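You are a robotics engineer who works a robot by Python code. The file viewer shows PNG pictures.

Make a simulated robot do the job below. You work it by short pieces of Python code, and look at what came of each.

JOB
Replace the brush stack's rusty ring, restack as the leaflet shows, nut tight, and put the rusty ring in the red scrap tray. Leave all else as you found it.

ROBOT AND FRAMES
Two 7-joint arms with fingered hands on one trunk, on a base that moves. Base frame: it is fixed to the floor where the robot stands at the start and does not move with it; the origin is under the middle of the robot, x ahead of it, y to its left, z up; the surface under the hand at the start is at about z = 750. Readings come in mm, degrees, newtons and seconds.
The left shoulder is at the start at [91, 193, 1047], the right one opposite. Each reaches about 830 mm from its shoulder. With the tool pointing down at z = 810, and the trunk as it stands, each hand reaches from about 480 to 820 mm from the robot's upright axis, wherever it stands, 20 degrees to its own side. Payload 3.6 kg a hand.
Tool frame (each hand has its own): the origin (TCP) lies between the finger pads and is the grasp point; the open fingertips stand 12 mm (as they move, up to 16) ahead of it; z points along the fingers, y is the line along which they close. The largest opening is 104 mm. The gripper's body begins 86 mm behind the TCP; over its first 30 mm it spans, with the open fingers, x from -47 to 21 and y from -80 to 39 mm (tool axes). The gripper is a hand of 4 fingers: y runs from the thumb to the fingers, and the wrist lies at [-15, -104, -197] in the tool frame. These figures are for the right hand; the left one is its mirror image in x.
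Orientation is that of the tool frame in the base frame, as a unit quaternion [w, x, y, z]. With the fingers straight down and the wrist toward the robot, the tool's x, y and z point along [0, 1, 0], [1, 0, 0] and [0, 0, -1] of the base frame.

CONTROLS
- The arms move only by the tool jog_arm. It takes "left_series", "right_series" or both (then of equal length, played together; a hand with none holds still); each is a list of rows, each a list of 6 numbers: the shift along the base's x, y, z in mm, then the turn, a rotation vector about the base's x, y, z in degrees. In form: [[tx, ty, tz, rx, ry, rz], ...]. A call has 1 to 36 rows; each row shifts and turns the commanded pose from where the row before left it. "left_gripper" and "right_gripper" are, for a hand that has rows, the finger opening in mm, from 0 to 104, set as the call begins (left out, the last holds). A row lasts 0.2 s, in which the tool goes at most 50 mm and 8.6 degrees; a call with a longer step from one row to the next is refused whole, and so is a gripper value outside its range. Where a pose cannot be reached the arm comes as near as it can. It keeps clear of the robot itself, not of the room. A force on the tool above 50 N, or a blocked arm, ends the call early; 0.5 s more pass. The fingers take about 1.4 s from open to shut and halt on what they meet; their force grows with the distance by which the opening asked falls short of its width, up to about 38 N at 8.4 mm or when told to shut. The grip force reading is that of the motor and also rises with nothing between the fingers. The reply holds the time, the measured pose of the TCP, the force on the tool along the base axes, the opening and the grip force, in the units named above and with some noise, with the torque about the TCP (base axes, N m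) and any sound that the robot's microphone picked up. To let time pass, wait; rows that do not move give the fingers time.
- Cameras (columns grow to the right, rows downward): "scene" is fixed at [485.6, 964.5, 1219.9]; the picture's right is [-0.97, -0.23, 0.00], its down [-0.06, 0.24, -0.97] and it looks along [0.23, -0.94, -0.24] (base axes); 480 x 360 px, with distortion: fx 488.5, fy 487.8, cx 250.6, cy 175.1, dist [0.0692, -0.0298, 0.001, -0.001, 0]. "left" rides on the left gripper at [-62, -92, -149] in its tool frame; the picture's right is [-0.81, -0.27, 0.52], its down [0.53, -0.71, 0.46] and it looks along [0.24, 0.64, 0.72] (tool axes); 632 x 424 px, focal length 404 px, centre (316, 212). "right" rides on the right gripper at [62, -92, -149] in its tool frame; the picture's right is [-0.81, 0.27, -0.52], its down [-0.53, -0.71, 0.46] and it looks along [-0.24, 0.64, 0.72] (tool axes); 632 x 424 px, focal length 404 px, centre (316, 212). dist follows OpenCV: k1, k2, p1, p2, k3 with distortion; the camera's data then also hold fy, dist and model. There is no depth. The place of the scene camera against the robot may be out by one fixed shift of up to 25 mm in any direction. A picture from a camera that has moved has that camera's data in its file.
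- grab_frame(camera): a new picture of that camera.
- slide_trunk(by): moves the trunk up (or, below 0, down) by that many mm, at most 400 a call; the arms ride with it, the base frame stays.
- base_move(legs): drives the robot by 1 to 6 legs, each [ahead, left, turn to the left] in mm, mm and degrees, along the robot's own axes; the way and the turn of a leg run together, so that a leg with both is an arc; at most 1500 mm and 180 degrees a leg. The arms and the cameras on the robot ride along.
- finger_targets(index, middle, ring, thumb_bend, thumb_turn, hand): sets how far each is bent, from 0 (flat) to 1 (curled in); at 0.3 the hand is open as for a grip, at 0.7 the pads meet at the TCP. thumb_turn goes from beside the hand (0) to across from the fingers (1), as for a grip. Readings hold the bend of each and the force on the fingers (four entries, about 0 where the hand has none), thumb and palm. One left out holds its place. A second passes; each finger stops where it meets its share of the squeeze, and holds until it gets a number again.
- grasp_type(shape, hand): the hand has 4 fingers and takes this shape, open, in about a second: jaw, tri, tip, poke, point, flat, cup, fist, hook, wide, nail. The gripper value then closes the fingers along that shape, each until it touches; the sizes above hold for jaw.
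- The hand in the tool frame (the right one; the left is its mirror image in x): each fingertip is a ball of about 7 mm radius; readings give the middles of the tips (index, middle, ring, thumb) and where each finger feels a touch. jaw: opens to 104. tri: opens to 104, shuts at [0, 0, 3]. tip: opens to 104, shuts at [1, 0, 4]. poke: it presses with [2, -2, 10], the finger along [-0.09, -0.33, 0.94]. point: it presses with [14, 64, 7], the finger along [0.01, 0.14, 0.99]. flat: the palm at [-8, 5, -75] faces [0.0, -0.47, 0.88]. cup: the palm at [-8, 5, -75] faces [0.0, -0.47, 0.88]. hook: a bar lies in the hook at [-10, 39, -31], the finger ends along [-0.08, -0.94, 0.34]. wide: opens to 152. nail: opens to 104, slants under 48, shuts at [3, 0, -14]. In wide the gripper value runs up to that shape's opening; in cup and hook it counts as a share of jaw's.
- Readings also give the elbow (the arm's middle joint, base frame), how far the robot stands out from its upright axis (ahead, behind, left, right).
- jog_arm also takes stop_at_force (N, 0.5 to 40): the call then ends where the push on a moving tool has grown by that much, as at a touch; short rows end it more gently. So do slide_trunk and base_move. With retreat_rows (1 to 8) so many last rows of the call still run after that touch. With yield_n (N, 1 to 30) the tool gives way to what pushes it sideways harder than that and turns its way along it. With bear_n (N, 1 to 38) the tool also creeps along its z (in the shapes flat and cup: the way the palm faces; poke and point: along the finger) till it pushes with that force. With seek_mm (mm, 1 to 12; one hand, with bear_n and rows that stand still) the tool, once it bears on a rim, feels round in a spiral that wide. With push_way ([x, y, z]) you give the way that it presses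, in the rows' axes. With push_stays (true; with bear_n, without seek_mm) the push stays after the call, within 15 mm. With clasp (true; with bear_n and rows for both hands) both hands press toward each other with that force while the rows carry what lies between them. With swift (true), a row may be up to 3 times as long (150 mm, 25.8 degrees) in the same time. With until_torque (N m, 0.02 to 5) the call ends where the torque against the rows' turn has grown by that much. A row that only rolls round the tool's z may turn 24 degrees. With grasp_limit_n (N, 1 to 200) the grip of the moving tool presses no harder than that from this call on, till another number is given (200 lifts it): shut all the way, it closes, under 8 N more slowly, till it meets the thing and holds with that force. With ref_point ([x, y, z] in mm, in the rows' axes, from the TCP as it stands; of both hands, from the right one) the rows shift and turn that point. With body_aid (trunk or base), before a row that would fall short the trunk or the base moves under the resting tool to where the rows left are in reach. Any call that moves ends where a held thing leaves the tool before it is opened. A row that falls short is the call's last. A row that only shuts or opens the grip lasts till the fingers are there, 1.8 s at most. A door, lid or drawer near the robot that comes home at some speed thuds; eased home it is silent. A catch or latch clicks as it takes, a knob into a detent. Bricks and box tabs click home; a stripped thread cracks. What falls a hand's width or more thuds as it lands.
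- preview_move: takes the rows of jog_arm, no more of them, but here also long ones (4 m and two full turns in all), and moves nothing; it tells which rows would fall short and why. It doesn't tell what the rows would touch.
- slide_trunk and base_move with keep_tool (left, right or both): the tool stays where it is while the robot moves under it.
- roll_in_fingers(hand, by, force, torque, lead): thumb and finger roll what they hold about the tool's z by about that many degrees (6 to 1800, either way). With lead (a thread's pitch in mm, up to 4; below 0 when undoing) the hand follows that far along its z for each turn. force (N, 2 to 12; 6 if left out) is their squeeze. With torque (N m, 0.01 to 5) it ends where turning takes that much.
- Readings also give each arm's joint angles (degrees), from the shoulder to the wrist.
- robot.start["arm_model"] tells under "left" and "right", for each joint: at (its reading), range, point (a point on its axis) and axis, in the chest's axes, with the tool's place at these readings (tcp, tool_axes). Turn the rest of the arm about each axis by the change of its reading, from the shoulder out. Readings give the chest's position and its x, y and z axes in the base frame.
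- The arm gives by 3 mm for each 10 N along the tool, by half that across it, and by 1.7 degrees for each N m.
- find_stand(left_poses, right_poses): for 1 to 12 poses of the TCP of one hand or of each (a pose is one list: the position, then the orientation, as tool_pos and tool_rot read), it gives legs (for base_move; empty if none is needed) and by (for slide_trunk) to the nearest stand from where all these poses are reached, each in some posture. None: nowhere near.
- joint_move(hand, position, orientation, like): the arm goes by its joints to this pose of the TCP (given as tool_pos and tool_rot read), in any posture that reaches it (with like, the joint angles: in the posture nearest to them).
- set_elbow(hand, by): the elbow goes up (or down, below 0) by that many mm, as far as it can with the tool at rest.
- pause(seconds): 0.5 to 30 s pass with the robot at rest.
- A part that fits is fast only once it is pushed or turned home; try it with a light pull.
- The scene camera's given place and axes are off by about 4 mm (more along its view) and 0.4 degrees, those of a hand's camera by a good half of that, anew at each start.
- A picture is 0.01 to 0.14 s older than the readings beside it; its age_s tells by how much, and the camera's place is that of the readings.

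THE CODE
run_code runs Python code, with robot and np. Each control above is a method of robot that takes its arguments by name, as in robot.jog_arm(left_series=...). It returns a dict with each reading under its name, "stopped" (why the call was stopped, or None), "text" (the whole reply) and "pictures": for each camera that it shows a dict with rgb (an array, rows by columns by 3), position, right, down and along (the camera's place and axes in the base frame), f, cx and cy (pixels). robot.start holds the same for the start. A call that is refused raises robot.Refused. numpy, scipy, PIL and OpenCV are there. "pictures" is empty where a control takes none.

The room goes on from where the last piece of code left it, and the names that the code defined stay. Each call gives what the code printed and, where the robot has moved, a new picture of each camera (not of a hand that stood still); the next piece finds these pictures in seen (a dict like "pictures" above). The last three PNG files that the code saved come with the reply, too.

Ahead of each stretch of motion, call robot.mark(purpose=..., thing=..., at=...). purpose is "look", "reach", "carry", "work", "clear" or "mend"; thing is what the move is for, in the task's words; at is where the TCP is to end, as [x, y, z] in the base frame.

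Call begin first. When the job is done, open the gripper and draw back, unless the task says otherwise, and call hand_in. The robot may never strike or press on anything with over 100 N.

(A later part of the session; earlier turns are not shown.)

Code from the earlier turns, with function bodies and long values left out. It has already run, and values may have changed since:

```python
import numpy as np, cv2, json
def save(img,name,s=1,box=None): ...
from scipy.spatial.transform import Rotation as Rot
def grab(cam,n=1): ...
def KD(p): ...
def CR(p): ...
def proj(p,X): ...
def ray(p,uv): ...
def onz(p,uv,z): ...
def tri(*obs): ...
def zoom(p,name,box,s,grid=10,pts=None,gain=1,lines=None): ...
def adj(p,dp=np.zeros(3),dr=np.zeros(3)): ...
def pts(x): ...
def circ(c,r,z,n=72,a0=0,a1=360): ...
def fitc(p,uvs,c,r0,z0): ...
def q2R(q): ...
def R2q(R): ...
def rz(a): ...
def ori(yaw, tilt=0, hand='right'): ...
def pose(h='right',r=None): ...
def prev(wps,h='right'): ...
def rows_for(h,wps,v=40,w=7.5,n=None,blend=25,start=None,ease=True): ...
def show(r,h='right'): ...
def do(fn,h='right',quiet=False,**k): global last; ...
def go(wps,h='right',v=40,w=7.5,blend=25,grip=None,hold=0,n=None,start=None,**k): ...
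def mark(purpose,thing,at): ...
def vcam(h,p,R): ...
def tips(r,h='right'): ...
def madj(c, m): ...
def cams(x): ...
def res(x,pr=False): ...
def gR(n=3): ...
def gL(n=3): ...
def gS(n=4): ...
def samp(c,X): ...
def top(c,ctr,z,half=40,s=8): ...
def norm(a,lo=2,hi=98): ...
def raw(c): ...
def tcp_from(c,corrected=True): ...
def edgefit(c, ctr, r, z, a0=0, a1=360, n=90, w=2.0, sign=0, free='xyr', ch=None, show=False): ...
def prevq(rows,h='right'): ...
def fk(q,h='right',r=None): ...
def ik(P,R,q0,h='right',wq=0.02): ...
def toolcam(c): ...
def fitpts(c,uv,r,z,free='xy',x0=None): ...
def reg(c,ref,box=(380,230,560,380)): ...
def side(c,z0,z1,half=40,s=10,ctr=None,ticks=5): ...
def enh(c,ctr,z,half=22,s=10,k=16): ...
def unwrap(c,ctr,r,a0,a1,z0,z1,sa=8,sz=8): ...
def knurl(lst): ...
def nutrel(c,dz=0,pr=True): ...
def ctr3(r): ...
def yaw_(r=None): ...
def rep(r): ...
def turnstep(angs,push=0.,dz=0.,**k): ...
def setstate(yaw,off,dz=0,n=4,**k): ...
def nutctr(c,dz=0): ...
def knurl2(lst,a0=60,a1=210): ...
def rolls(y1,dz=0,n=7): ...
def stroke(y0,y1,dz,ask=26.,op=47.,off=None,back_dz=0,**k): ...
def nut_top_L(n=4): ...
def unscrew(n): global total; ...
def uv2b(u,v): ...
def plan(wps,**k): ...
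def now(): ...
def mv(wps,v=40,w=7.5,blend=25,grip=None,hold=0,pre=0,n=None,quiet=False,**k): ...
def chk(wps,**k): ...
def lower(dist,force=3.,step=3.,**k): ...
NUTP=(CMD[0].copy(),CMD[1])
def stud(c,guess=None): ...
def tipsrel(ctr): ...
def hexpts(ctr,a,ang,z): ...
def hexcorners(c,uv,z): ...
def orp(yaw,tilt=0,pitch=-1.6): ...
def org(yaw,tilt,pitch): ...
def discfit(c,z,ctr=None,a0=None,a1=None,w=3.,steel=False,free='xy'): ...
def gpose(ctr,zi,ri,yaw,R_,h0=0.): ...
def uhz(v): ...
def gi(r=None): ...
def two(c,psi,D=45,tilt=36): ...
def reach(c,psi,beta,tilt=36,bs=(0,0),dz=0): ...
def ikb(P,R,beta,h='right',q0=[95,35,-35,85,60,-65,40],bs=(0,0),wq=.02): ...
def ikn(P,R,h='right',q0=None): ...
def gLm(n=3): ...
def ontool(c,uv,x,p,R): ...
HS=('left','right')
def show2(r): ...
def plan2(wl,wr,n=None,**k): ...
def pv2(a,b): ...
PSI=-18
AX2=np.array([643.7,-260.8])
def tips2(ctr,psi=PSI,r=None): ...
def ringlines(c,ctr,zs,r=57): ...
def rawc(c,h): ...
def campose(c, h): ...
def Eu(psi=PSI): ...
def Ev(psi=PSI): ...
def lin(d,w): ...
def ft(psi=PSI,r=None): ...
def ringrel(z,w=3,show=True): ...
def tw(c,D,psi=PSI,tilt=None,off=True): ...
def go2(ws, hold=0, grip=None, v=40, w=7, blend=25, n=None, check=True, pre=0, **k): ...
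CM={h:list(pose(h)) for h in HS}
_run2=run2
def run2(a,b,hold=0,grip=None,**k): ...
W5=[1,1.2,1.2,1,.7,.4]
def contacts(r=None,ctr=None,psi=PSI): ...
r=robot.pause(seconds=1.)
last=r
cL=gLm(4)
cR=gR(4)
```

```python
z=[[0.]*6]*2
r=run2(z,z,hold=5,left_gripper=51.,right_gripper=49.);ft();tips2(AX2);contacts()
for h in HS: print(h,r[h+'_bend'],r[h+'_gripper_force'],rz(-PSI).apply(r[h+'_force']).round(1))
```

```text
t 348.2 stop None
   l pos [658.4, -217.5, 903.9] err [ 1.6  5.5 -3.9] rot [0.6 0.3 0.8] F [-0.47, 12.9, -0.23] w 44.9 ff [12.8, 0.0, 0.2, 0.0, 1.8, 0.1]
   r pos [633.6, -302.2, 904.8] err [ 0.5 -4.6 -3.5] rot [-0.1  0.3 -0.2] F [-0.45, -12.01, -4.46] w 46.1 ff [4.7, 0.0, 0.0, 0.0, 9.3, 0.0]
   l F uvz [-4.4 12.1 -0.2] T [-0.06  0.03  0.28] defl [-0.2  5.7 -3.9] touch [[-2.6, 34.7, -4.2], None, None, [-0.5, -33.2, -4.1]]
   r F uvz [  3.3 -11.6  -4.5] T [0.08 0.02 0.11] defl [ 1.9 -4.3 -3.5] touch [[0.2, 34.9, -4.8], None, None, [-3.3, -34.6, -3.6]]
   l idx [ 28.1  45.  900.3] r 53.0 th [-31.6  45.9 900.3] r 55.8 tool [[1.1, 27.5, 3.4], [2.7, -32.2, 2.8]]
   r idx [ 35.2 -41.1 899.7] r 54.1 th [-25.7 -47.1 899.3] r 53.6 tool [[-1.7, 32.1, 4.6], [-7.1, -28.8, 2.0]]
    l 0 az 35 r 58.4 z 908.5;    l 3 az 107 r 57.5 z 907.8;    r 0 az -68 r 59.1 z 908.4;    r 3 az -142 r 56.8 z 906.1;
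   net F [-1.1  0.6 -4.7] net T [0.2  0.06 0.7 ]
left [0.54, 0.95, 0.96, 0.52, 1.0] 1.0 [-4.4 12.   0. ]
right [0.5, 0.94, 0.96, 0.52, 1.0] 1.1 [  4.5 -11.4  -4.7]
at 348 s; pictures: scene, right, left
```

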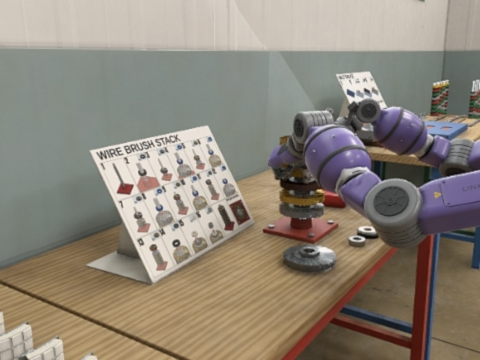

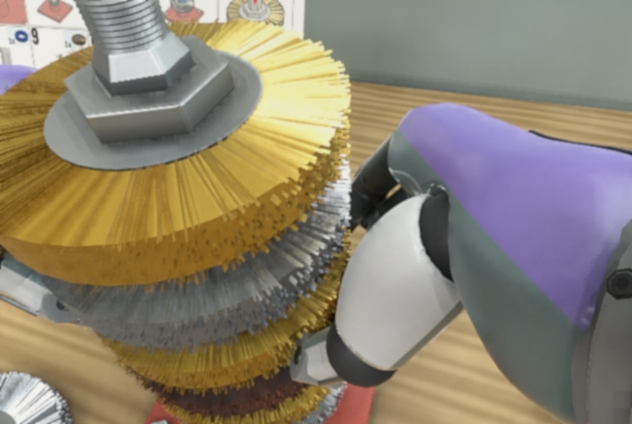

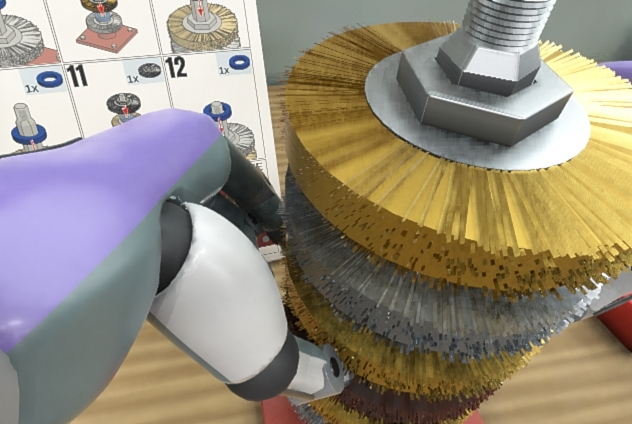

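```python
def rigid(dp=(0,0,0),rv=(0,0,0),dD=0.,w=(1,),ctr=None,psi=None):
    # rows that move both commanded poses rigidly (turn rv about ctr), hands closing by dD each
    w=np.array(w,float);s=np.r_[0,np.cumsum(w)/w.sum()];out=[]
    mid=(CM['left'][0]+CM['right'][0])/2;ctr=mid if ctr is None else np.array(ctr,float)
    e=CM['left'][0]-CM['right'][0];e=e/np.linalg.norm(e)
    for h,sg in (('left',-1),('right',1)):
        P=[ctr+np.array(dp)*t+Rot.from_rotvec(np.radians(rv)*t).apply(CM[h][0]+sg*e*dD*t-ctr) for t in s]
        out.append([[float(v) for v in P[i+1]-P[i]]+[float(v) for v in np.array(rv,float)*(s[i+1]-s[i])] for i in range(len(w))])
    return out
a,b=rigid((0,0,.5),(0,0,2),1.5,(1,1,1))
PSI=-16
r=run2(a,b,hold=5,grip=35,grasp_limit_n=8);ft(PSI);tips2(AX2,PSI);contacts(psi=PSI)
for h in HS: print(h,r[h+'_bend'],r[h+'_gripper_force'],rz(-PSI).apply(r[h+'_force']).round(1))
```

```text
t 350.0 stop None
   l pos [658.5, -217.8, 903.4] err [ 3.4  6.2 -4.9] rot [0.6 0.7 0.3] F [2.62, 11.98, -0.29] w 37.1 ff [10.0, 0.1, 0.0, 0.0, 11.5, 0.1]
   r pos [634.9, -303.4, 903.8] err [ 0.  -6.9 -5. ] rot [-0.3  0.6 -0.6] F [-1.85, -13.66, -6.8] w 38.8 ff [11.7, 0.0, 0.0, 0.1, 10.3, 0.0]
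   l F uvz [-0.8 12.2 -0.3] T [-0.09  0.15  0.07] defl [ 1.6  6.9 -4.9] touch [[-0.9, 28.9, -7.4], None, None, [4.7, -28.5, -3.2]]
   r F uvz [  2.  -13.6  -6.8] T [ 0.11  0.13 -0.05] defl [ 1.9 -6.6 -5. ] touch [[0.4, 31.9, -6.8], None, None, [-4.1, -28.0, -5.1]]
   l idx [ 26.1  44.6 900.7] r 51.7 th [-22.6  47.4 900.2] r 52.5 tool [[0.6, 23.8, 2.4], [3.8, -24.9, 1.7]]
   r idx [ 29.2 -42.7 900.7] r 51.7 th [-20.9 -46.1 899.5] r 50.6 tool [[-0.9, 26.0, 2.7], [-5.1, -24.1, 2.1]]
    l 0 az 41 r 58.3 z 909.5;    l 3 az 101 r 57.3 z 903.7;    r 0 az -69 r 58.9 z 909.0;    r 3 az -133 r 55.3 z 906.0;
   net F [ 1.2 -1.4 -7.1] net T [0.3  0.3  0.13]
left [0.57, 1.0, 1.0, 0.55, 1.0] 8.0 [-0.  13.1  0.5]
right [0.55, 1.0, 1.0, 0.55, 1.0] 8.3 [  0.3 -14.3  -7.1]
at 350 s; pictures: scene, right, left
```

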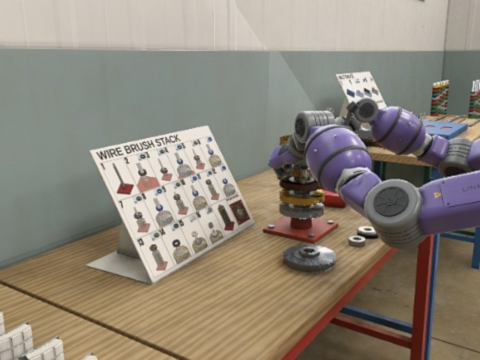

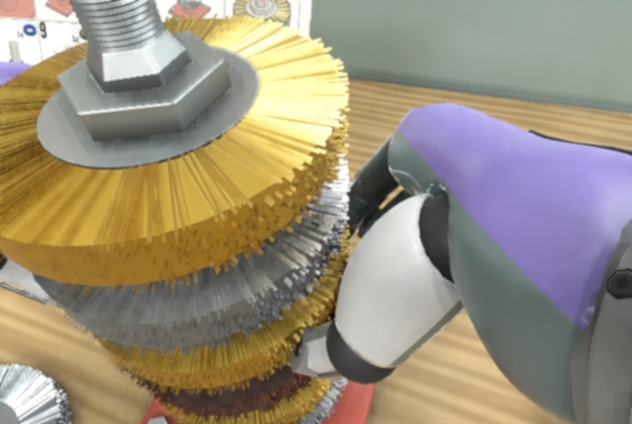

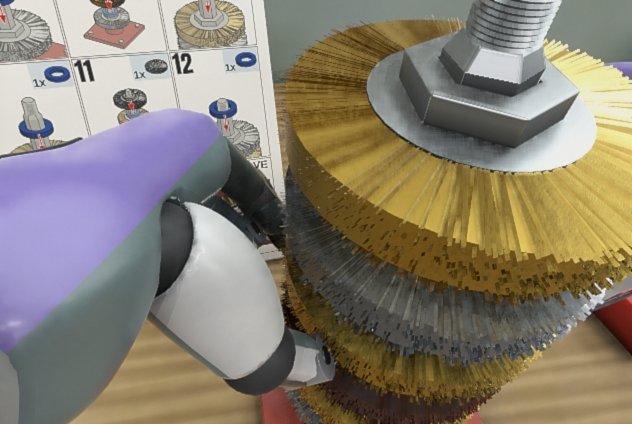

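```python
mark('carry','upper three rings',CM['right'][0]+[0,0,14])
a,b=rigid((0,0,14),w=(.6,1,1,1,1,.6))
r=run2(a,b,hold=3);ft(PSI);tips2(AX2,PSI);contacts(psi=PSI)
for zz in (1002,1008): o=ringrel(zz,w=3)
cS=gS(3);zoom(cS,'a.png',(255,110,355,240),7)
```

```text
t 352.3 stop None
   l pos [658.7, -218.1, 916.7] err [ 3.6  5.9 -5.6] rot [0.5 0.4 0.6] F [3.45, 12.09, -7.48] w 35.7 ff [9.0, 0.1, 0.1, 0.0, 4.9, 0.0]
   r pos [634.7, -302.9, 916.7] err [-0.2 -6.4 -6.1] rot [-0.1  0.6 -0.5] F [-1.95, -14.32, -8.93] w 37.1 ff [11.7, 0.0, 0.0, 0.0, 7.8, 0.0]
   l F uvz [-0.  12.6 -7.5] T [-0.1   0.06  0.14] defl [ 1.8  6.7 -5.6] touch [[-0.3, 29.9, -6.2], None, None, [2.6, -28.3, -7.5]]
   r F uvz [  2.1 -14.3  -8.9] T [ 0.12  0.1  -0.1 ] defl [ 1.6 -6.2 -6.1] touch [[1.3, 31.4, -6.9], None, None, [-2.9, -27.6, -9.2]]
   l idx [ 27.4  44.  911.5] r 51.9 th [-22.4  48.1 911.9] r 53.1 tool [[1.8, 24.8, 4.8], [5.5, -25.0, 2.3]]
   r idx [ 28.1 -41.5 913.7] r 50.1 th [-20.9 -46.3 911.3] r 50.7 tool [[-0.2, 25.2, 3.0], [-6.2, -23.7, 2.7]]
    l 0 az 40 r 58.7 z 921.6;    l 3 az 101 r 57.5 z 921.5;    r 0 az -69 r 57.6 z 922.5;    r 3 az -132 r 56.2 z 922.9;
   net F [  2.1  -1.7 -16.4] net T [0.06 0.21 0.12]
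   l [ 644.5  -261.04 1003.03   32.8     0.49] rel [ -1.4 -46.   87. ]
   r [ 644.85 -259.88 1000.94   32.8     0.42] rel [-2.8 44.2 84.1]
   l [ 644.79 -258.24 1012.63   32.8     0.13] rel [ -1.9 -43.2  96.6]
   r [ 639.72 -264.04 1012.06   32.8     0.48] rel [-6.6 38.8 95.2]
at 352 s; pictures: scene, right, left, a.png
```

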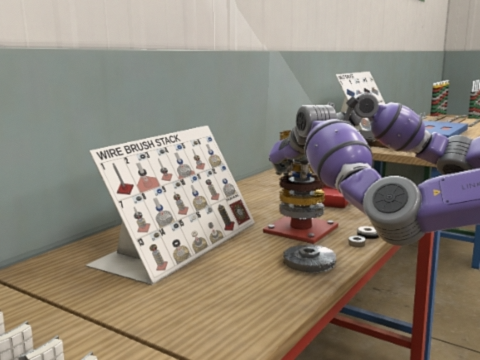

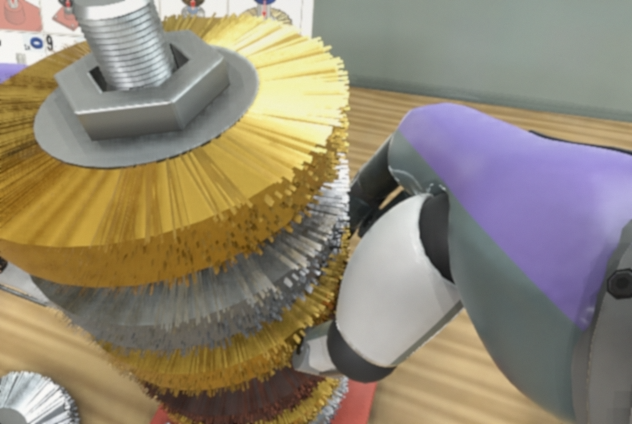

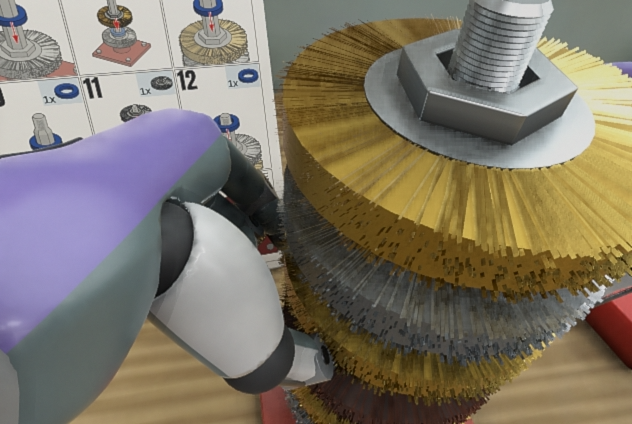

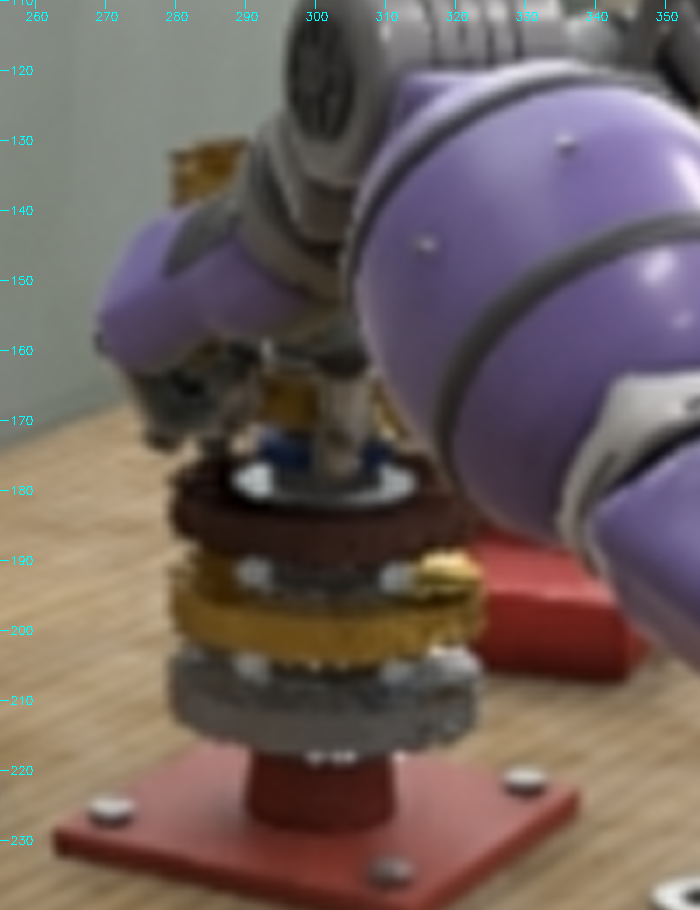

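```python
REL={}
def track(guess=None,show=True,n=2,w=3.,rad=32.8):
    out={}
    for h,(a0,a1) in (('left',(20,230)),('right',(100,310))):
        c=gLm(n) if h=='left' else gR(n);p,R=campose(c,h)
        g=np.array(guess,float) if guess is not None else p+R.apply(REL[h])
        e,uv=edgefit(c,g[:2],rad,g[2],a0=a0,a1=a1,w=w,free='xyz',ch=[1,0,-1.],sign=1)
        if e[4]>.25: e,uv=edgefit(c,e[:2],rad,e[2],a0=a0,a1=a1,w=w,free='xyz',ch=[1,0,-1.],sign=1)
        if e[4]<.25: REL[h]=R.inv().apply(e[:3]-p)
        out[h]=(e,p,c)
        if show: print('  ',h[0],e.round(2),'rel',rz(-PSI).apply(e[:3]-p).round(1))
    return out
o=track([644.5,-259.5,1012.6])
a,b=rigid((0,0,55),(0,0,0),w=(.4,.8,1,1,1,1,1,.7,.3));a2,b2=rigid(.8*Eu(PSI),w=(1,)*9)
a=(np.array(a)+a2).tolist();b=(np.array(b)+b2).tolist()
mark('carry','upper three rings',CM['right'][0]+[0,0,55])
if pv2(a,b):
    r=run2(a,b,hold=3);ft(PSI);tips2(AX2,PSI);contacts(psi=PSI);o=track()
```

```text
l [ 644.79 -258.24 1012.64   32.8     0.13] rel [ -1.8 -43.2  96.6]
   r [ 644.68 -260.57 1013.19   32.8     0.09] rel [-2.8 43.5 96.4]
9 ['every row is in reach']
t 355.2 stop None
   l pos [660.5, -219.2, 971.9] err [ 4.6  5.1 -5.4] rot [0.5 0.5 0.7] F [1.91, 12.9, -6.66] w 33.0 ff [13.2, 0.1, 0.0, 0.0, 4.7, 0.0]
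   r pos [634.8, -303.1, 971.1] err [-0.8 -6.4 -6.7] rot [-0.2  0.6 -0.6] F [-1.91, -13.91, -9.36] w 32.6 ff [12.2, 0.0, 0.1, 0.0, 7.6, 0.1]
   l F uvz [-1.7 12.9 -6.7] T [-0.09  0.08  0.13] defl [ 3.1  6.1 -5.4] touch [[-1.8, 31.5, -6.1], None, None, [1.8, -28.5, -7.9]]
   r F uvz [  2.  -13.9  -9.4] T [ 0.14  0.07 -0.12] defl [ 1.  -6.3 -6.7] touch [[1.1, 30.2, -8.1], None, None, [-3.4, -26.7, -9.8]]
   l idx [ 29.4  43.5 966.7] r 52.6 th [-20.8  46.5 966.7] r 50.9 tool [[1.8, 24.8, 4.8], [4.9, -25.4, 3.2]]
   r idx [ 27.7 -41.6 966.4] r 50.0 th [-19.5 -46.4 966.6] r 50.3 tool [[-1.2, 24.7, 4.4], [-5.6, -22.5, 1.9]]
    l 0 az 36 r 59.4 z 977.6;    l 3 az 99 r 55.7 z 977.6;    r 0 az -71 r 57.8 z 977.8;    r 3 az -131 r 56.6 z 977.5;
   net F [  0.3  -1.  -16. ] net T [0.15 0.21 0.19]
   l [ 644.68 -259.16 1067.32   32.8     0.11] rel [ -2.8 -43.5  96.6]
   r [ 644.54 -260.6  1068.46   32.8     0.11] rel [-3.2 43.6 96.8]
at 355 s; pictures: scene, right, left
```

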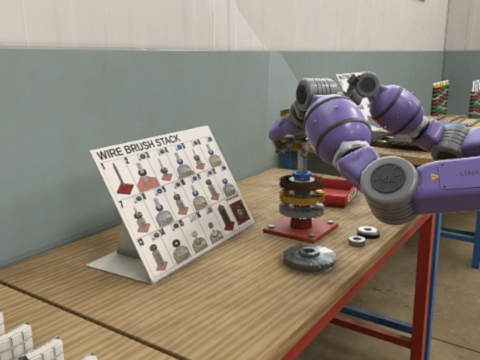

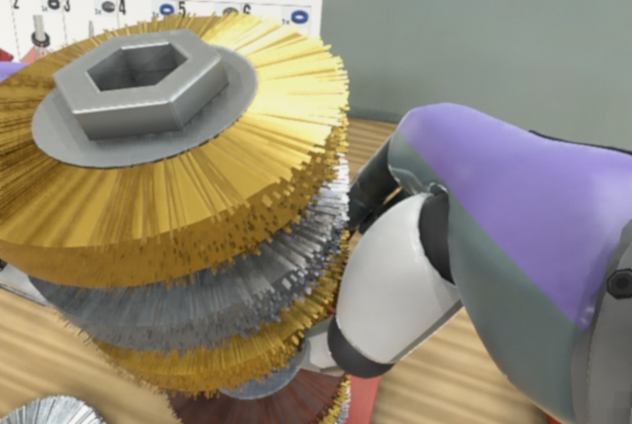

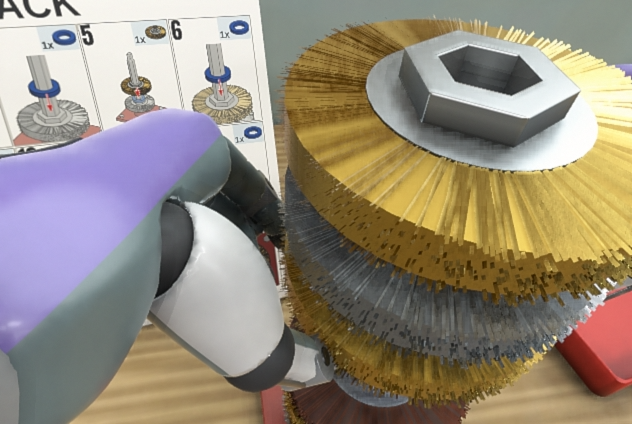

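```python
rv=1.0*Eu(PSI)+1.5*Ev(PSI)+np.array([0,0,.8])
a,b=rigid((0,0,16),rv,w=(.5,1,1,1,.5),ctr=np.r_[AX2+[1,0.5],988])
r=run2(a,b,hold=3);ft(PSI);tips2(AX2,PSI);contacts(psi=PSI);o=track()
for h in HS: print(h,r[h+'_bend'],r[h+'_gripper_force'])
```

```text
t 356.9 stop None
   l pos [658.9, -218.6, 986.6] err [ 3.8  5.3 -7.4] rot [0.4 0.4 0.3] F [1.51, 11.34, -9.82] w 33.3 ff [10.5, 0.1, 0.1, 0.0, 6.2, 0.0]
   r pos [635.7, -302.8, 986.6] err [-0.2 -6.2 -6.5] rot [-0.   0.4 -0.8] F [-2.76, -12.66, -9.98] w 31.9 ff [9.5, 0.0, 0.0, 0.0, 8.1, 0.0]
   l F uvz [-1.7 11.3 -9.8] T [-0.08 -0.    0.13] defl [ 2.2  6.1 -7.4] touch [[-1.7, 31.7, -6.7], None, None, [3.1, -28.6, -7.0]]
   r F uvz [  0.8 -12.9 -10. ] T [ 0.13 -0.07 -0.07] defl [ 1.5 -6.  -6.5] touch [[2.5, 31.2, -6.7], None, None, [-4.3, -29.2, -8.5]]
   l idx [ 27.6  43.9 980.8] r 51.9 th [-23.8  47.4 981.8] r 53.1 tool [[1.8, 24.8, 4.8], [5.8, -26.6, 2.9]]
   r idx [ 30.2 -40.4 981.6] r 50.4 th [-21.3 -47.2 981.6] r 51.8 tool [[-0.8, 26.5, 4.4], [-7.2, -25.0, 2.1]]
    l 0 az 38 r 59.1 z 992.0;    l 3 az 101 r 56.9 z 991.6;    r 0 az -68 r 56.8 z 992.2;    r 3 az -132 r 57.1 z 991.9;
   net F [ -0.8  -1.6 -19.8] net T [ 0.04 -0.    0.15]
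   l [ 644.61 -258.55 1082.22   32.8     0.11] rel [ -2.1 -43.9  96. ]
   r [ 644.12 -260.68 1082.79   32.8     0.1 ] rel [-3.9 43.2 96.1]
left [0.55, 0.94, 0.96, 0.56, 1.0] 1.4
right [0.54, 0.94, 0.96, 0.56, 1.0] 0.2
at 357 s; pictures: scene, right, left
```

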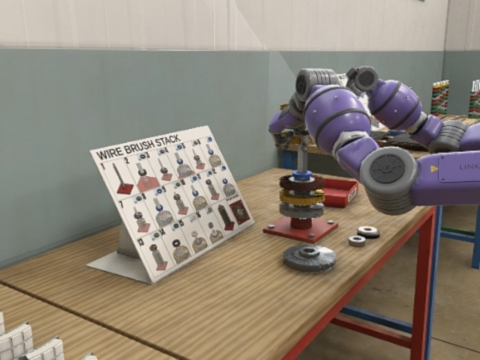

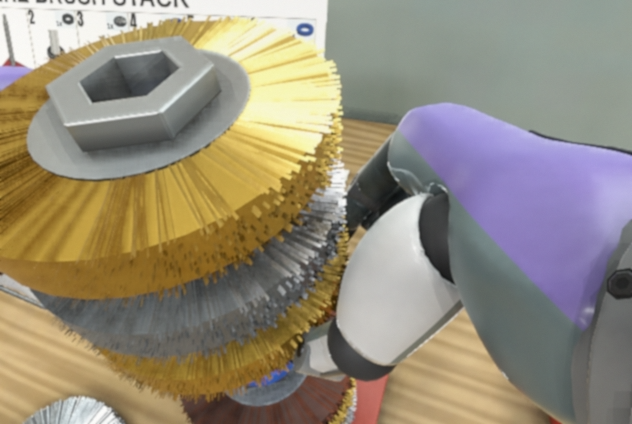

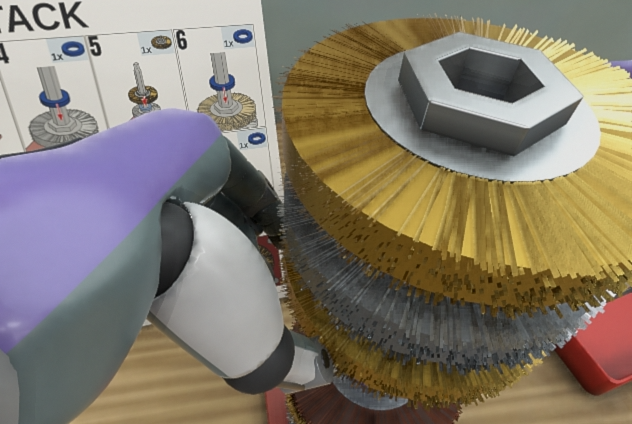

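```python
a,b=rigid((0,0,64),(0,0,.5),dD=2.,w=(.4,.8,1,1,1,1,1,1,1,.7,.3))
mark('carry','upper three rings',CM['right'][0]+[0,0,64])
if pv2(a,b):
    r=run2(a,b,hold=3);ft(PSI);tips2(AX2,PSI);contacts(psi=PSI);o=track()
    for h in HS: print(h,r[h+'_bend'],r[h+'_gripper_force'])
```

```text
11 ['every row is in reach']
t 359.8 stop None
   l pos [659.7, -219.3, 1055.0] err [ 5.4  6.4 -2.9] rot [0.4 0.3 0.4] F [3.98, 15.17, -6.19] w 33.9 ff [11.7, 0.0, 0.0, 0.0, 6.8, 0.0]
   r pos [637.3, -302.6, 1053.1] err [ 0.6 -7.8 -4. ] rot [ 0.1  0.3 -1. ] F [-4.12, -15.06, -6.38] w 32.9 ff [10.7, 0.0, 0.0, 0.1, 7.8, 0.0]
   l F uvz [-0.4 15.7 -6.2] T [-0.13 -0.03  0.13] defl [ 3.4  7.6 -2.9] touch [[-2.1, 33.1, -6.8], None, None, [2.1, -30.1, -8.4]]
   r F uvz [  0.2 -15.6  -6.4] T [ 0.18 -0.03 -0.12] defl [ 2.7 -7.4 -4. ] touch [[1.3, 30.5, -8.4], None, None, [-3.4, -29.2, -9.8]]
   l idx [  30.2   43.4 1050.9] r 52.9 th [ -23.1   46.9 1049.3] r 52.3 tool [[0.6, 26.3, 3.6], [6.5, -26.8, 3.5]]
   r idx [  31.4  -40.4 1046.6] r 51.2 th [ -21.   -45.9 1048.2] r 50.4 tool [[-2.3, 26.3, 5.1], [-6.5, -26.2, 2.5]]
    l 0 az 36 r 60.2 z 1060.7;    l 3 az 102 r 56.4 z 1061.7;    r 0 az -68 r 58.3 z 1059.4;    r 3 az -131 r 56.1 z 1059.9;
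   net F [ -0.2   0.1 -12.6] net T [ 0.04 -0.    0.01]
   l [ 645.22 -259.88 1150.34   32.8     0.09] rel [ -2.  -43.9  95.7]
   r [ 645.49 -261.51 1150.23   32.8     0.13] rel [-4.7 41.1 97.4]
left [0.54, 0.94, 0.96, 0.56, 1.0] 1.1
right [0.54, 0.94, 0.96, 0.56, 1.0] 0.9
at 360 s; pictures: scene, right, left
```

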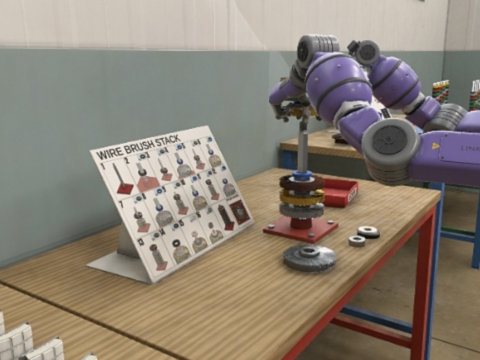

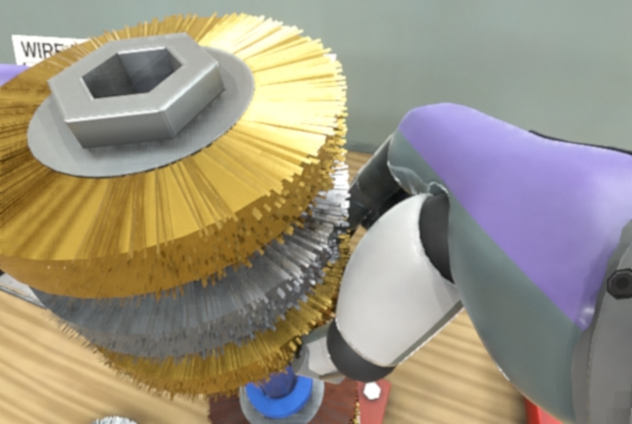

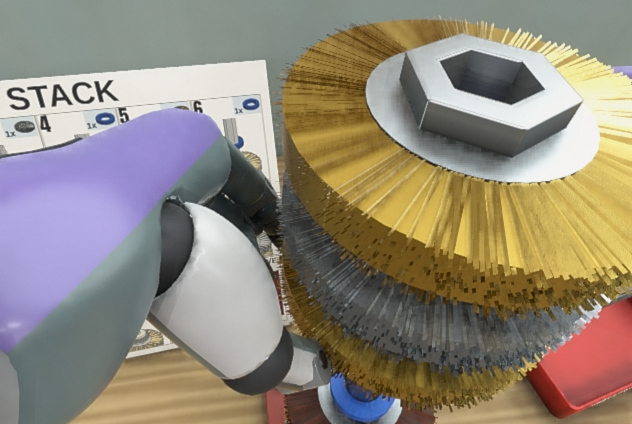

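```python
EXIT=dict(CM={h:[CM[h][0].copy(),CM[h][1]] for h in HS},o=o,r=last)
def carry(ds,hold=2,v=26,w=4,blend=40,check=True,run=True,**k):
    # ds: list of (offset, yaw[, v[, blend]]) from the present commanded poses, rigid
    mid=(CM['left'][0]+CM['right'][0])/2
    wp=[(mid+np.array(q[0],float),rz(q[1]))+tuple(q[2:]) for q in ds]
    rows=rows_for('right',wp,v=v,w=w,blend=blend,start=(mid,rz(0)))
    out={h:[] for h in HS};c=mid.copy();S=rz(0);P={h:CM[h][0].copy() for h in HS}
    for q in rows:
        c=c+q[:3];S=Rot.from_rotvec(np.radians(q[3:]))*S
        for h in HS:
            n_=c+S.apply(CM[h][0]-mid);out[h].append([float(x) for x in n_-P[h]]+list(q[3:]));P[h]=n_
    if check and not pv2(out['left'],out['right']): print('NOT RUN');return None
    if run: return run2(out['left'],out['right'],hold=hold,**k)
ctrP=np.array([645.6,-260.8]);COLXY=np.array([472.5,-260.9]);d=COLXY-ctrP
carry([((d[0]*.62,d[1]*.62,0),0),((d[0],d[1],-90),0),((d[0],d[1],-290),0)],run=False)
cS=gS(6);zoom(cS,'a.png',(335,215,395,255),14,lines=ringlines(cS,COLXY,[768.5],23.2)+ringlines(cS,NUTP[0][:2],[767],19.7))
```

```text
19 ['every row is in reach']
at 360 s; pictures: scene, a.png
```

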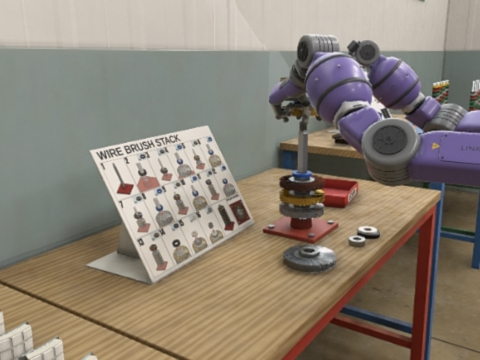

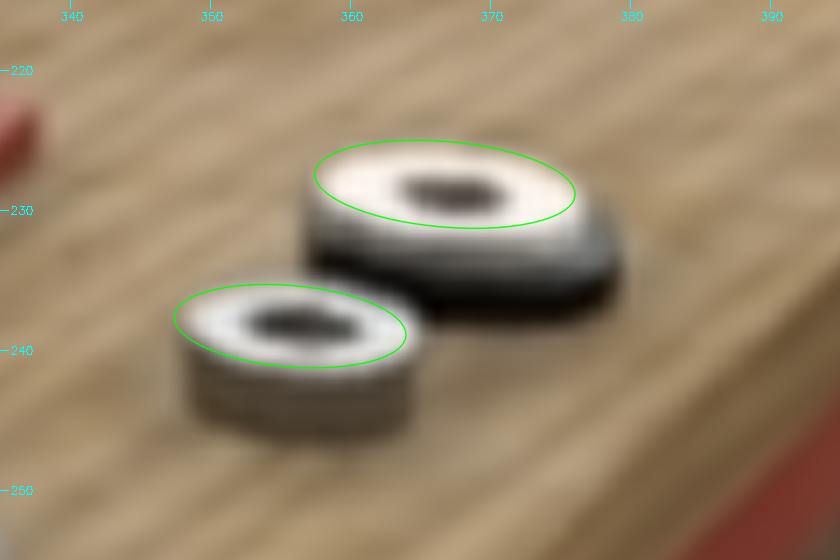

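```python
mark('carry','upper three rings',CM['right'][0]+[d[0],d[1],-170])
r=carry([((d[0]*.62,d[1]*.62,0),0),((d[0],d[1],-80),0),((d[0],d[1],-165),0)],v=24,hold=2)
ft(PSI);tips2(COLXY,PSI);contacts(ctr=COLXY,psi=PSI);o=track()
for h,nm in (('left','a.png'),('right','b.png')):
    c=o[h][2];q=proj(c,np.r_[COLXY,768.5])[0];print(q)
    zoom(c,nm,(int(q[0]-80),min(int(q[1]-70),300),int(q[0]+80),424),5,lines=ringlines(c,COLXY,[768.5],23.2)+ringlines(c,NUTP[0][:2],[767],19.7))
```

```text
15 ['every row is in reach']
t 363.4 stop None
   l pos [485.4, -219.6, 889.8] err [ 4.2  6.2 -3.1] rot [0.3 0.  0.8] F [4.46, 17.54, -6.33] w 34.7 ff [14.0, 0.1, 0.1, 0.0, 7.0, 0.0]
   r pos [463.2, -301.6, 889.5] err [-0.4 -6.7 -2.6] rot [-0.1  0.2 -0.6] F [-3.86, -17.37, -6.12] w 33.6 ff [12.5, 0.0, 0.0, 0.1, 7.6, 0.0]
   l F uvz [-0.5 18.1 -6.3] T [-0.18  0.01  0.18] defl [ 2.3  7.1 -3.1] touch [[-1.9, 33.6, -6.7], None, None, [3.0, -30.4, -8.7]]
   r F uvz [  1.1 -17.8  -6.1] T [ 0.16  0.   -0.22] defl [ 1.4 -6.6 -2.6] touch [[2.3, 32.2, -9.2], None, None, [-3.5, -29.8, -9.1]]
   l idx [ 28.4  43.2 884.9] r 51.7 th [-26.1  45.7 883.9] r 52.6 tool [[1.6, 27.5, 4.0], [6.5, -26.8, 3.5]]
   r idx [ 28.3 -40.  883.1] r 49.0 th [-24.2 -44.9 884. ] r 51.0 tool [[-2.3, 26.3, 5.1], [-6.1, -26.3, 3.5]]
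    l 0 az 37 r 58.2 z 895.5;    l 3 az 105 r 57.7 z 896.1;    r 0 az -68 r 56.8 z 897.0;    r 3 az -134 r 57.3 z 895.7;
   net F [  0.5   0.3 -12.5] net T [-0.04  0.03  0.01]
   l [ 472.71 -256.22  986.17   32.8     0.22] rel [ -1.5 -40.4  97.3]
   r [ 472.47 -259.07  985.42   32.8     0.19] rel [-3.9 44.  96.1]
[370.    368.669]
[272.107 366.623]
at 363 s; pictures: scene, right, left, a.png, b.png
```

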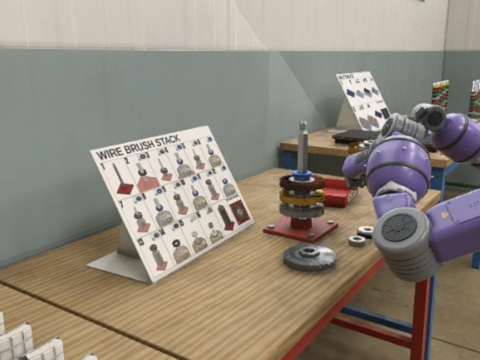

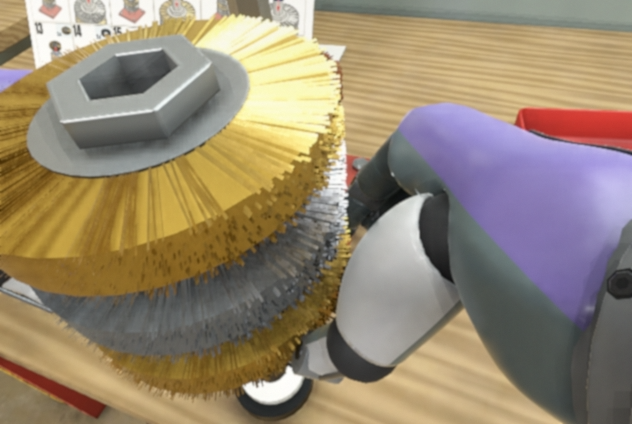

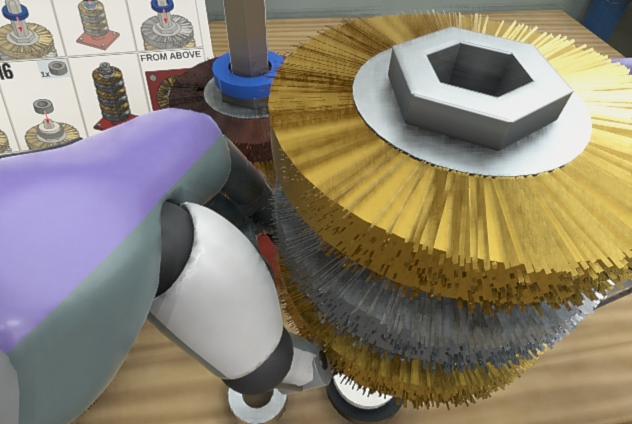

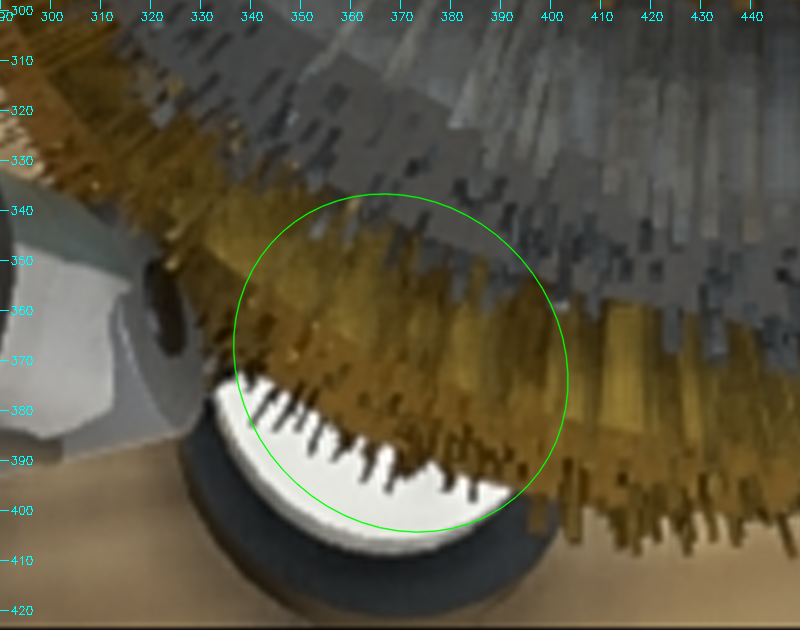

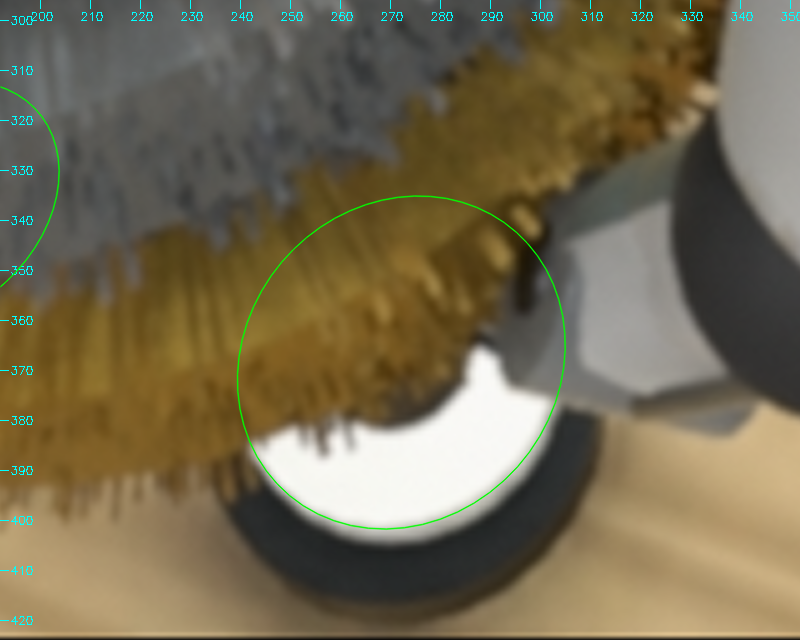

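```python
mark('carry','upper three rings',CM['right'][0]+[-1,0,-122])
r=carry([((-1.2,.3,-105),0,22),((-1.2,.3,-121.5),0,6)],hold=2,blend=5)
ft(PSI);tips2(COLXY,PSI);contacts(ctr=COLXY,psi=PSI);o=track()
```

```text
10 ['every row is in reach']
t 366.3 stop None
   l pos [484.1, -218.6, 767.4] err [ 4.1  6.9 -4. ] rot [ 0.4 -0.1  0.6] F [3.4, 15.19, -6.14] w 36.0 ff [11.4, 0.0, 0.0, 0.0, 9.3, 0.1]
   r pos [461.6, -301.7, 767.1] err [-0.8 -7.1 -3.5] rot [-0.3  0.2 -0.5] F [-3.4, -15.22, -6.75] w 33.7 ff [11.8, 0.0, 0.1, 0.0, 7.1, 0.0]
   l F uvz [-0.9 15.5 -6.1] T [-0.16 -0.01  0.14] defl [ 2.   7.8 -4. ] touch [[-2.1, 31.2, -7.7], None, None, [3.0, -29.7, -10.4]]
   r F uvz [  0.9 -15.6  -6.8] T [ 0.13 -0.01 -0.17] defl [ 1.2 -7.1 -3.5] touch [[1.5, 32.4, -8.8], None, None, [-3.1, -30.7, -9.0]]
   l idx [ 23.9  43.2 762.7] r 49.3 th [-27.3  47.4 762.8] r 54.6 tool [[1.1, 24.5, 4.2], [6.6, -26.5, 1.9]]
   r idx [ 26.8 -40.5 760.7] r 48.6 th [-25.7 -45.5 761.6] r 52.2 tool [[-2.3, 26.3, 5.1], [-6.1, -26.3, 3.5]]
    l 0 az 41 r 56.6 z 774.1;    l 3 az 105 r 59.6 z 775.0;    r 0 az -70 r 56.7 z 773.9;    r 3 az -136 r 58.7 z 773.5;
   net F [  0.   -0.  -12.9] net T [-0.02 -0.02  0.03]
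   l [ 469.66 -257.57  863.25   32.8     0.08] rel [ -2.2 -41.7  97.4]
   r [ 469.66 -259.75  863.44   32.8     0.13] rel [-4.3 42.2 97.3]
at 366 s; pictures: scene, right, left
```

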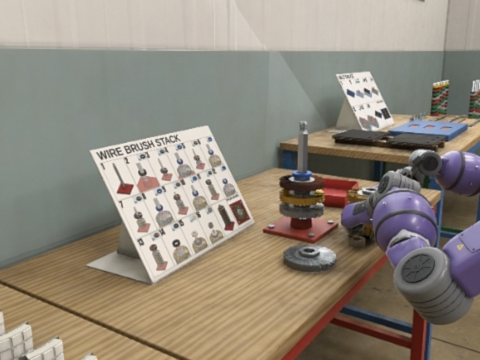

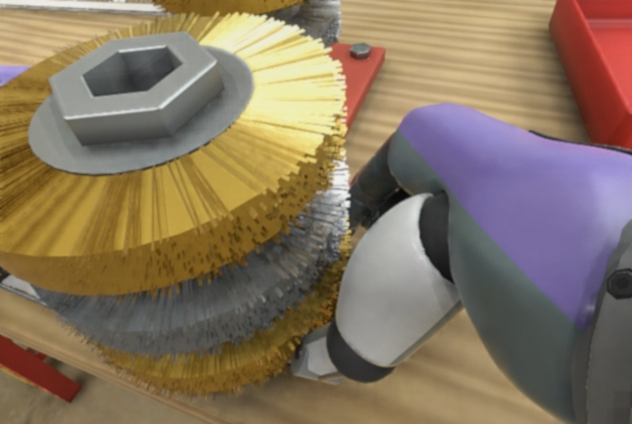

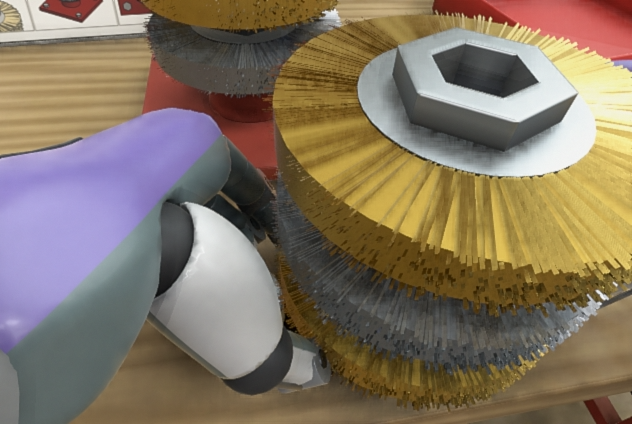

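```python
a,b=rigid((.7,0,-5),dD=-11.5,w=(.6,1,1,1,1,1,1,.6))
r=run2(a,b,hold=2);ft(PSI);tips2(COLXY,PSI);contacts(ctr=COLXY,psi=PSI);o=track([470,-258.7,860],w=4)
```

```text
t 368.8 stop None
   l pos [485.4, -213.2, 763.6] err [ 1.8  1.2 -3. ] rot [ 0.1 -0.   0. ] F [0.76, 2.89, -4.65] w 34.0 ff [2.7, 0.0, 0.0, 0.0, 6.1, 0.0]
   r pos [460.8, -306.1, 763.2] err [ 0.5 -0.4 -2.3] rot [-0.   0.2  0.2] F [-0.33, -2.93, -4.16] w 34.9 ff [6.2, 0.0, 0.1, 0.0, 3.9, 0.0]
   l F uvz [-0.1  3.  -4.7] T [-0.04  0.01  0.  ] defl [ 1.4  1.6 -3. ] touch [[-2.5, 27.7, -4.8], None, None, [2.0, -26.8, -1.5]]
   r F uvz [ 0.5 -2.9 -4.2] T [ 0.04 -0.02  0.03] defl [ 0.6 -0.2 -2.3] touch [[1.7, 27.2, -2.9], None, None, [1.4, -27.7, -8.1]]
   l idx [ 23.1  48.4 758.7] r 53.6 th [-25.8  49.6 759.9] r 55.9 tool [[1.2, 23.9, 4.4], [3.1, -24.9, 3.1]]
   r idx [ 25.2 -44.7 758.6] r 51.3 th [-24.5 -47.9 760.2] r 53.8 tool [[-1.3, 24.2, 3.7], [-2.7, -25.6, 2.9]]
    l 0 az 46 r 57.5 z 768.2;    l 3 az 102 r 58.3 z 764.4;    r 0 az -74 r 54.3 z 765.6;    r 3 az -133 r 57.6 z 771.5;
   net F [ 0.4  0.1 -8.8] net T [-0.04 -0.01  0.05]
   l [ 472.01 -257.23  860.76   32.8     0.21] rel [  0.6 -46.2  97.4]
   r [ 474.08 -260.21  860.73   32.8     0.1 ] rel [-1.1 47.8 97.3]
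at 369 s; pictures: scene, right, left
```

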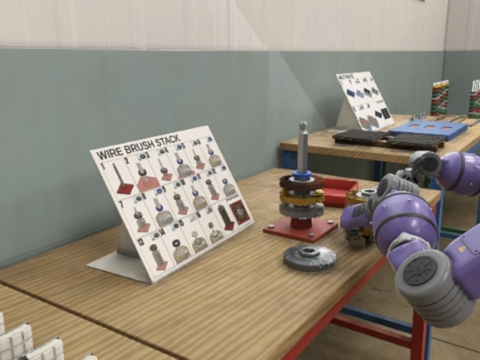

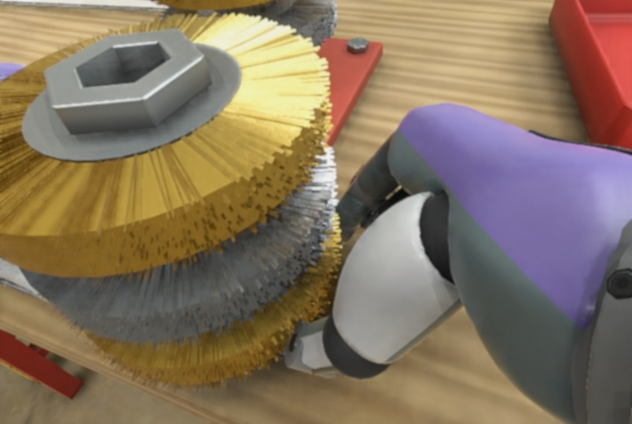

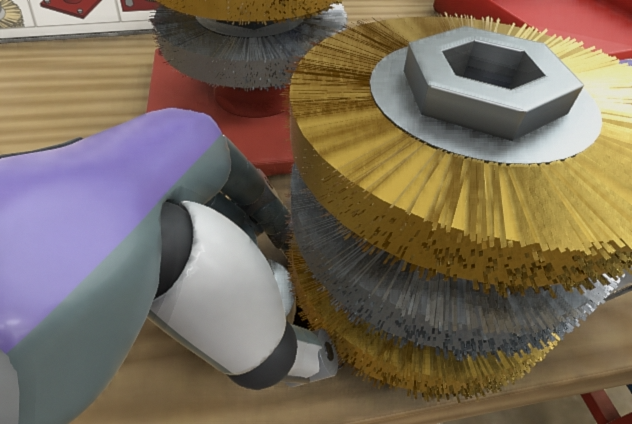

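```python
a,b=rigid((0,0,0),dD=-5.5,w=(.7,1,1,.7))
r=run2(a,b,hold=2,grip=40);ft(PSI);tips2(COLXY,PSI);contacts(ctr=COLXY,psi=PSI);o=track([472.5,-258.7,859.5],w=3)
```

```text
t 370.5 stop None
   l pos [485.6, -208.6, 764.8] err [ 0.7  0.4 -1.8] rot [-0.  -0.1  0.1] F [0.55, 2.61, -1.38] w 42.4 ff [3.6, 0.0, 0.0, 0.0, 3.2, 0.0]
   r pos [459.7, -311.3, 762.5] err [ 0.8 -0.3 -2.9] rot [-0.   0.2  0.2] F [-0.64, -2.24, -2.02] w 42.2 ff [4.0, 0.0, 0.0, 0.0, 3.5, 0.1]
   l F uvz [-0.2  2.7 -1.4] T [0.04 0.04 0.02] defl [ 0.5  0.6 -1.8] touch [[-3.9, 27.5, 0.7], None, None, [-2.4, -26.1, 2.4]]
   r F uvz [ 0.  -2.3 -2. ] T [ 0.03  0.05 -0.04] defl [ 0.8 -0.  -2.9] touch [[3.9, 28.0, -1.1], None, None, [2.4, -27.3, -1.0]]
   l idx [ 24.8  52.4 761.8] r 58.0 th [-30.   51.7 762.3] r 59.8 tool [[-0.3, 26.7, 3.1], [0.5, -28.2, 3.5]]
   r idx [ 28.4 -49.1 758.3] r 56.7 th [-27.  -52.3 760.1] r 58.8 tool [[-0.3, 27.0, 3.8], [-1.6, -28.5, 3.1]]
    l 0 az 47 r 57.0 z 765.8;    l 3 az 103 r 57.2 z 764.9;    r 0 az -75 r 57.0 z 764.7;    r 3 az -132 r 57.5 z 765.7;
   net F [-0.2  0.3 -3.4] net T [ 0.1   0.09 -0.02]
   l [ 471.13 -258.66  855.56   32.8     0.11] rel [  0.1 -51.9  91.5]
   r [ 472.47 -260.27  856.6    32.8     0.13] rel [-3.4 52.1 92.6]
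at 370 s; pictures: scene, right, left
```

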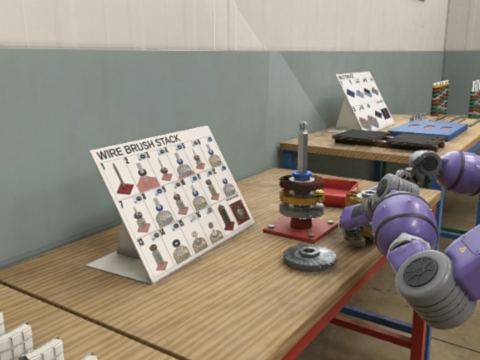

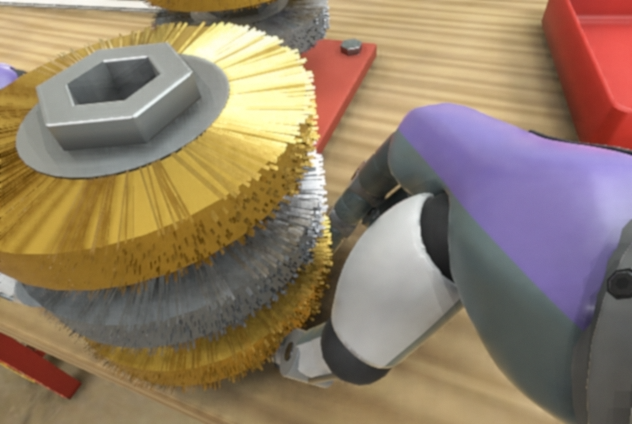

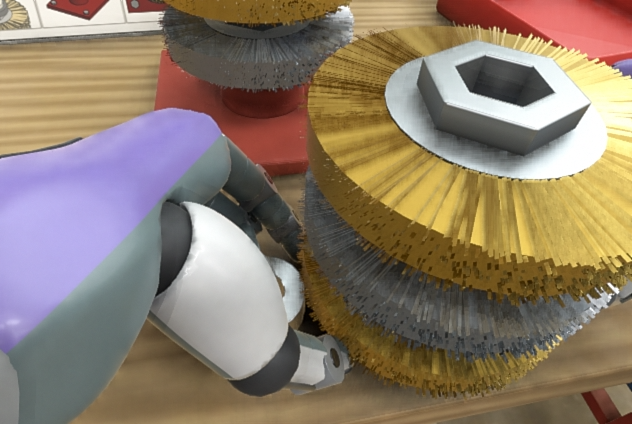

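```python
c=o['left'][2];NXY=NUTP[0][:2]
zoom(c,'a.png',(230,220,360,400),6,lines=ringlines(c,NXY,[767,764],19.7))
print(rz(-PSI).apply(np.r_[NXY-COLXY,0]))
```

```text
[ 3.766 79.065  0.   ]
at 370 s; pictures: a.png
```

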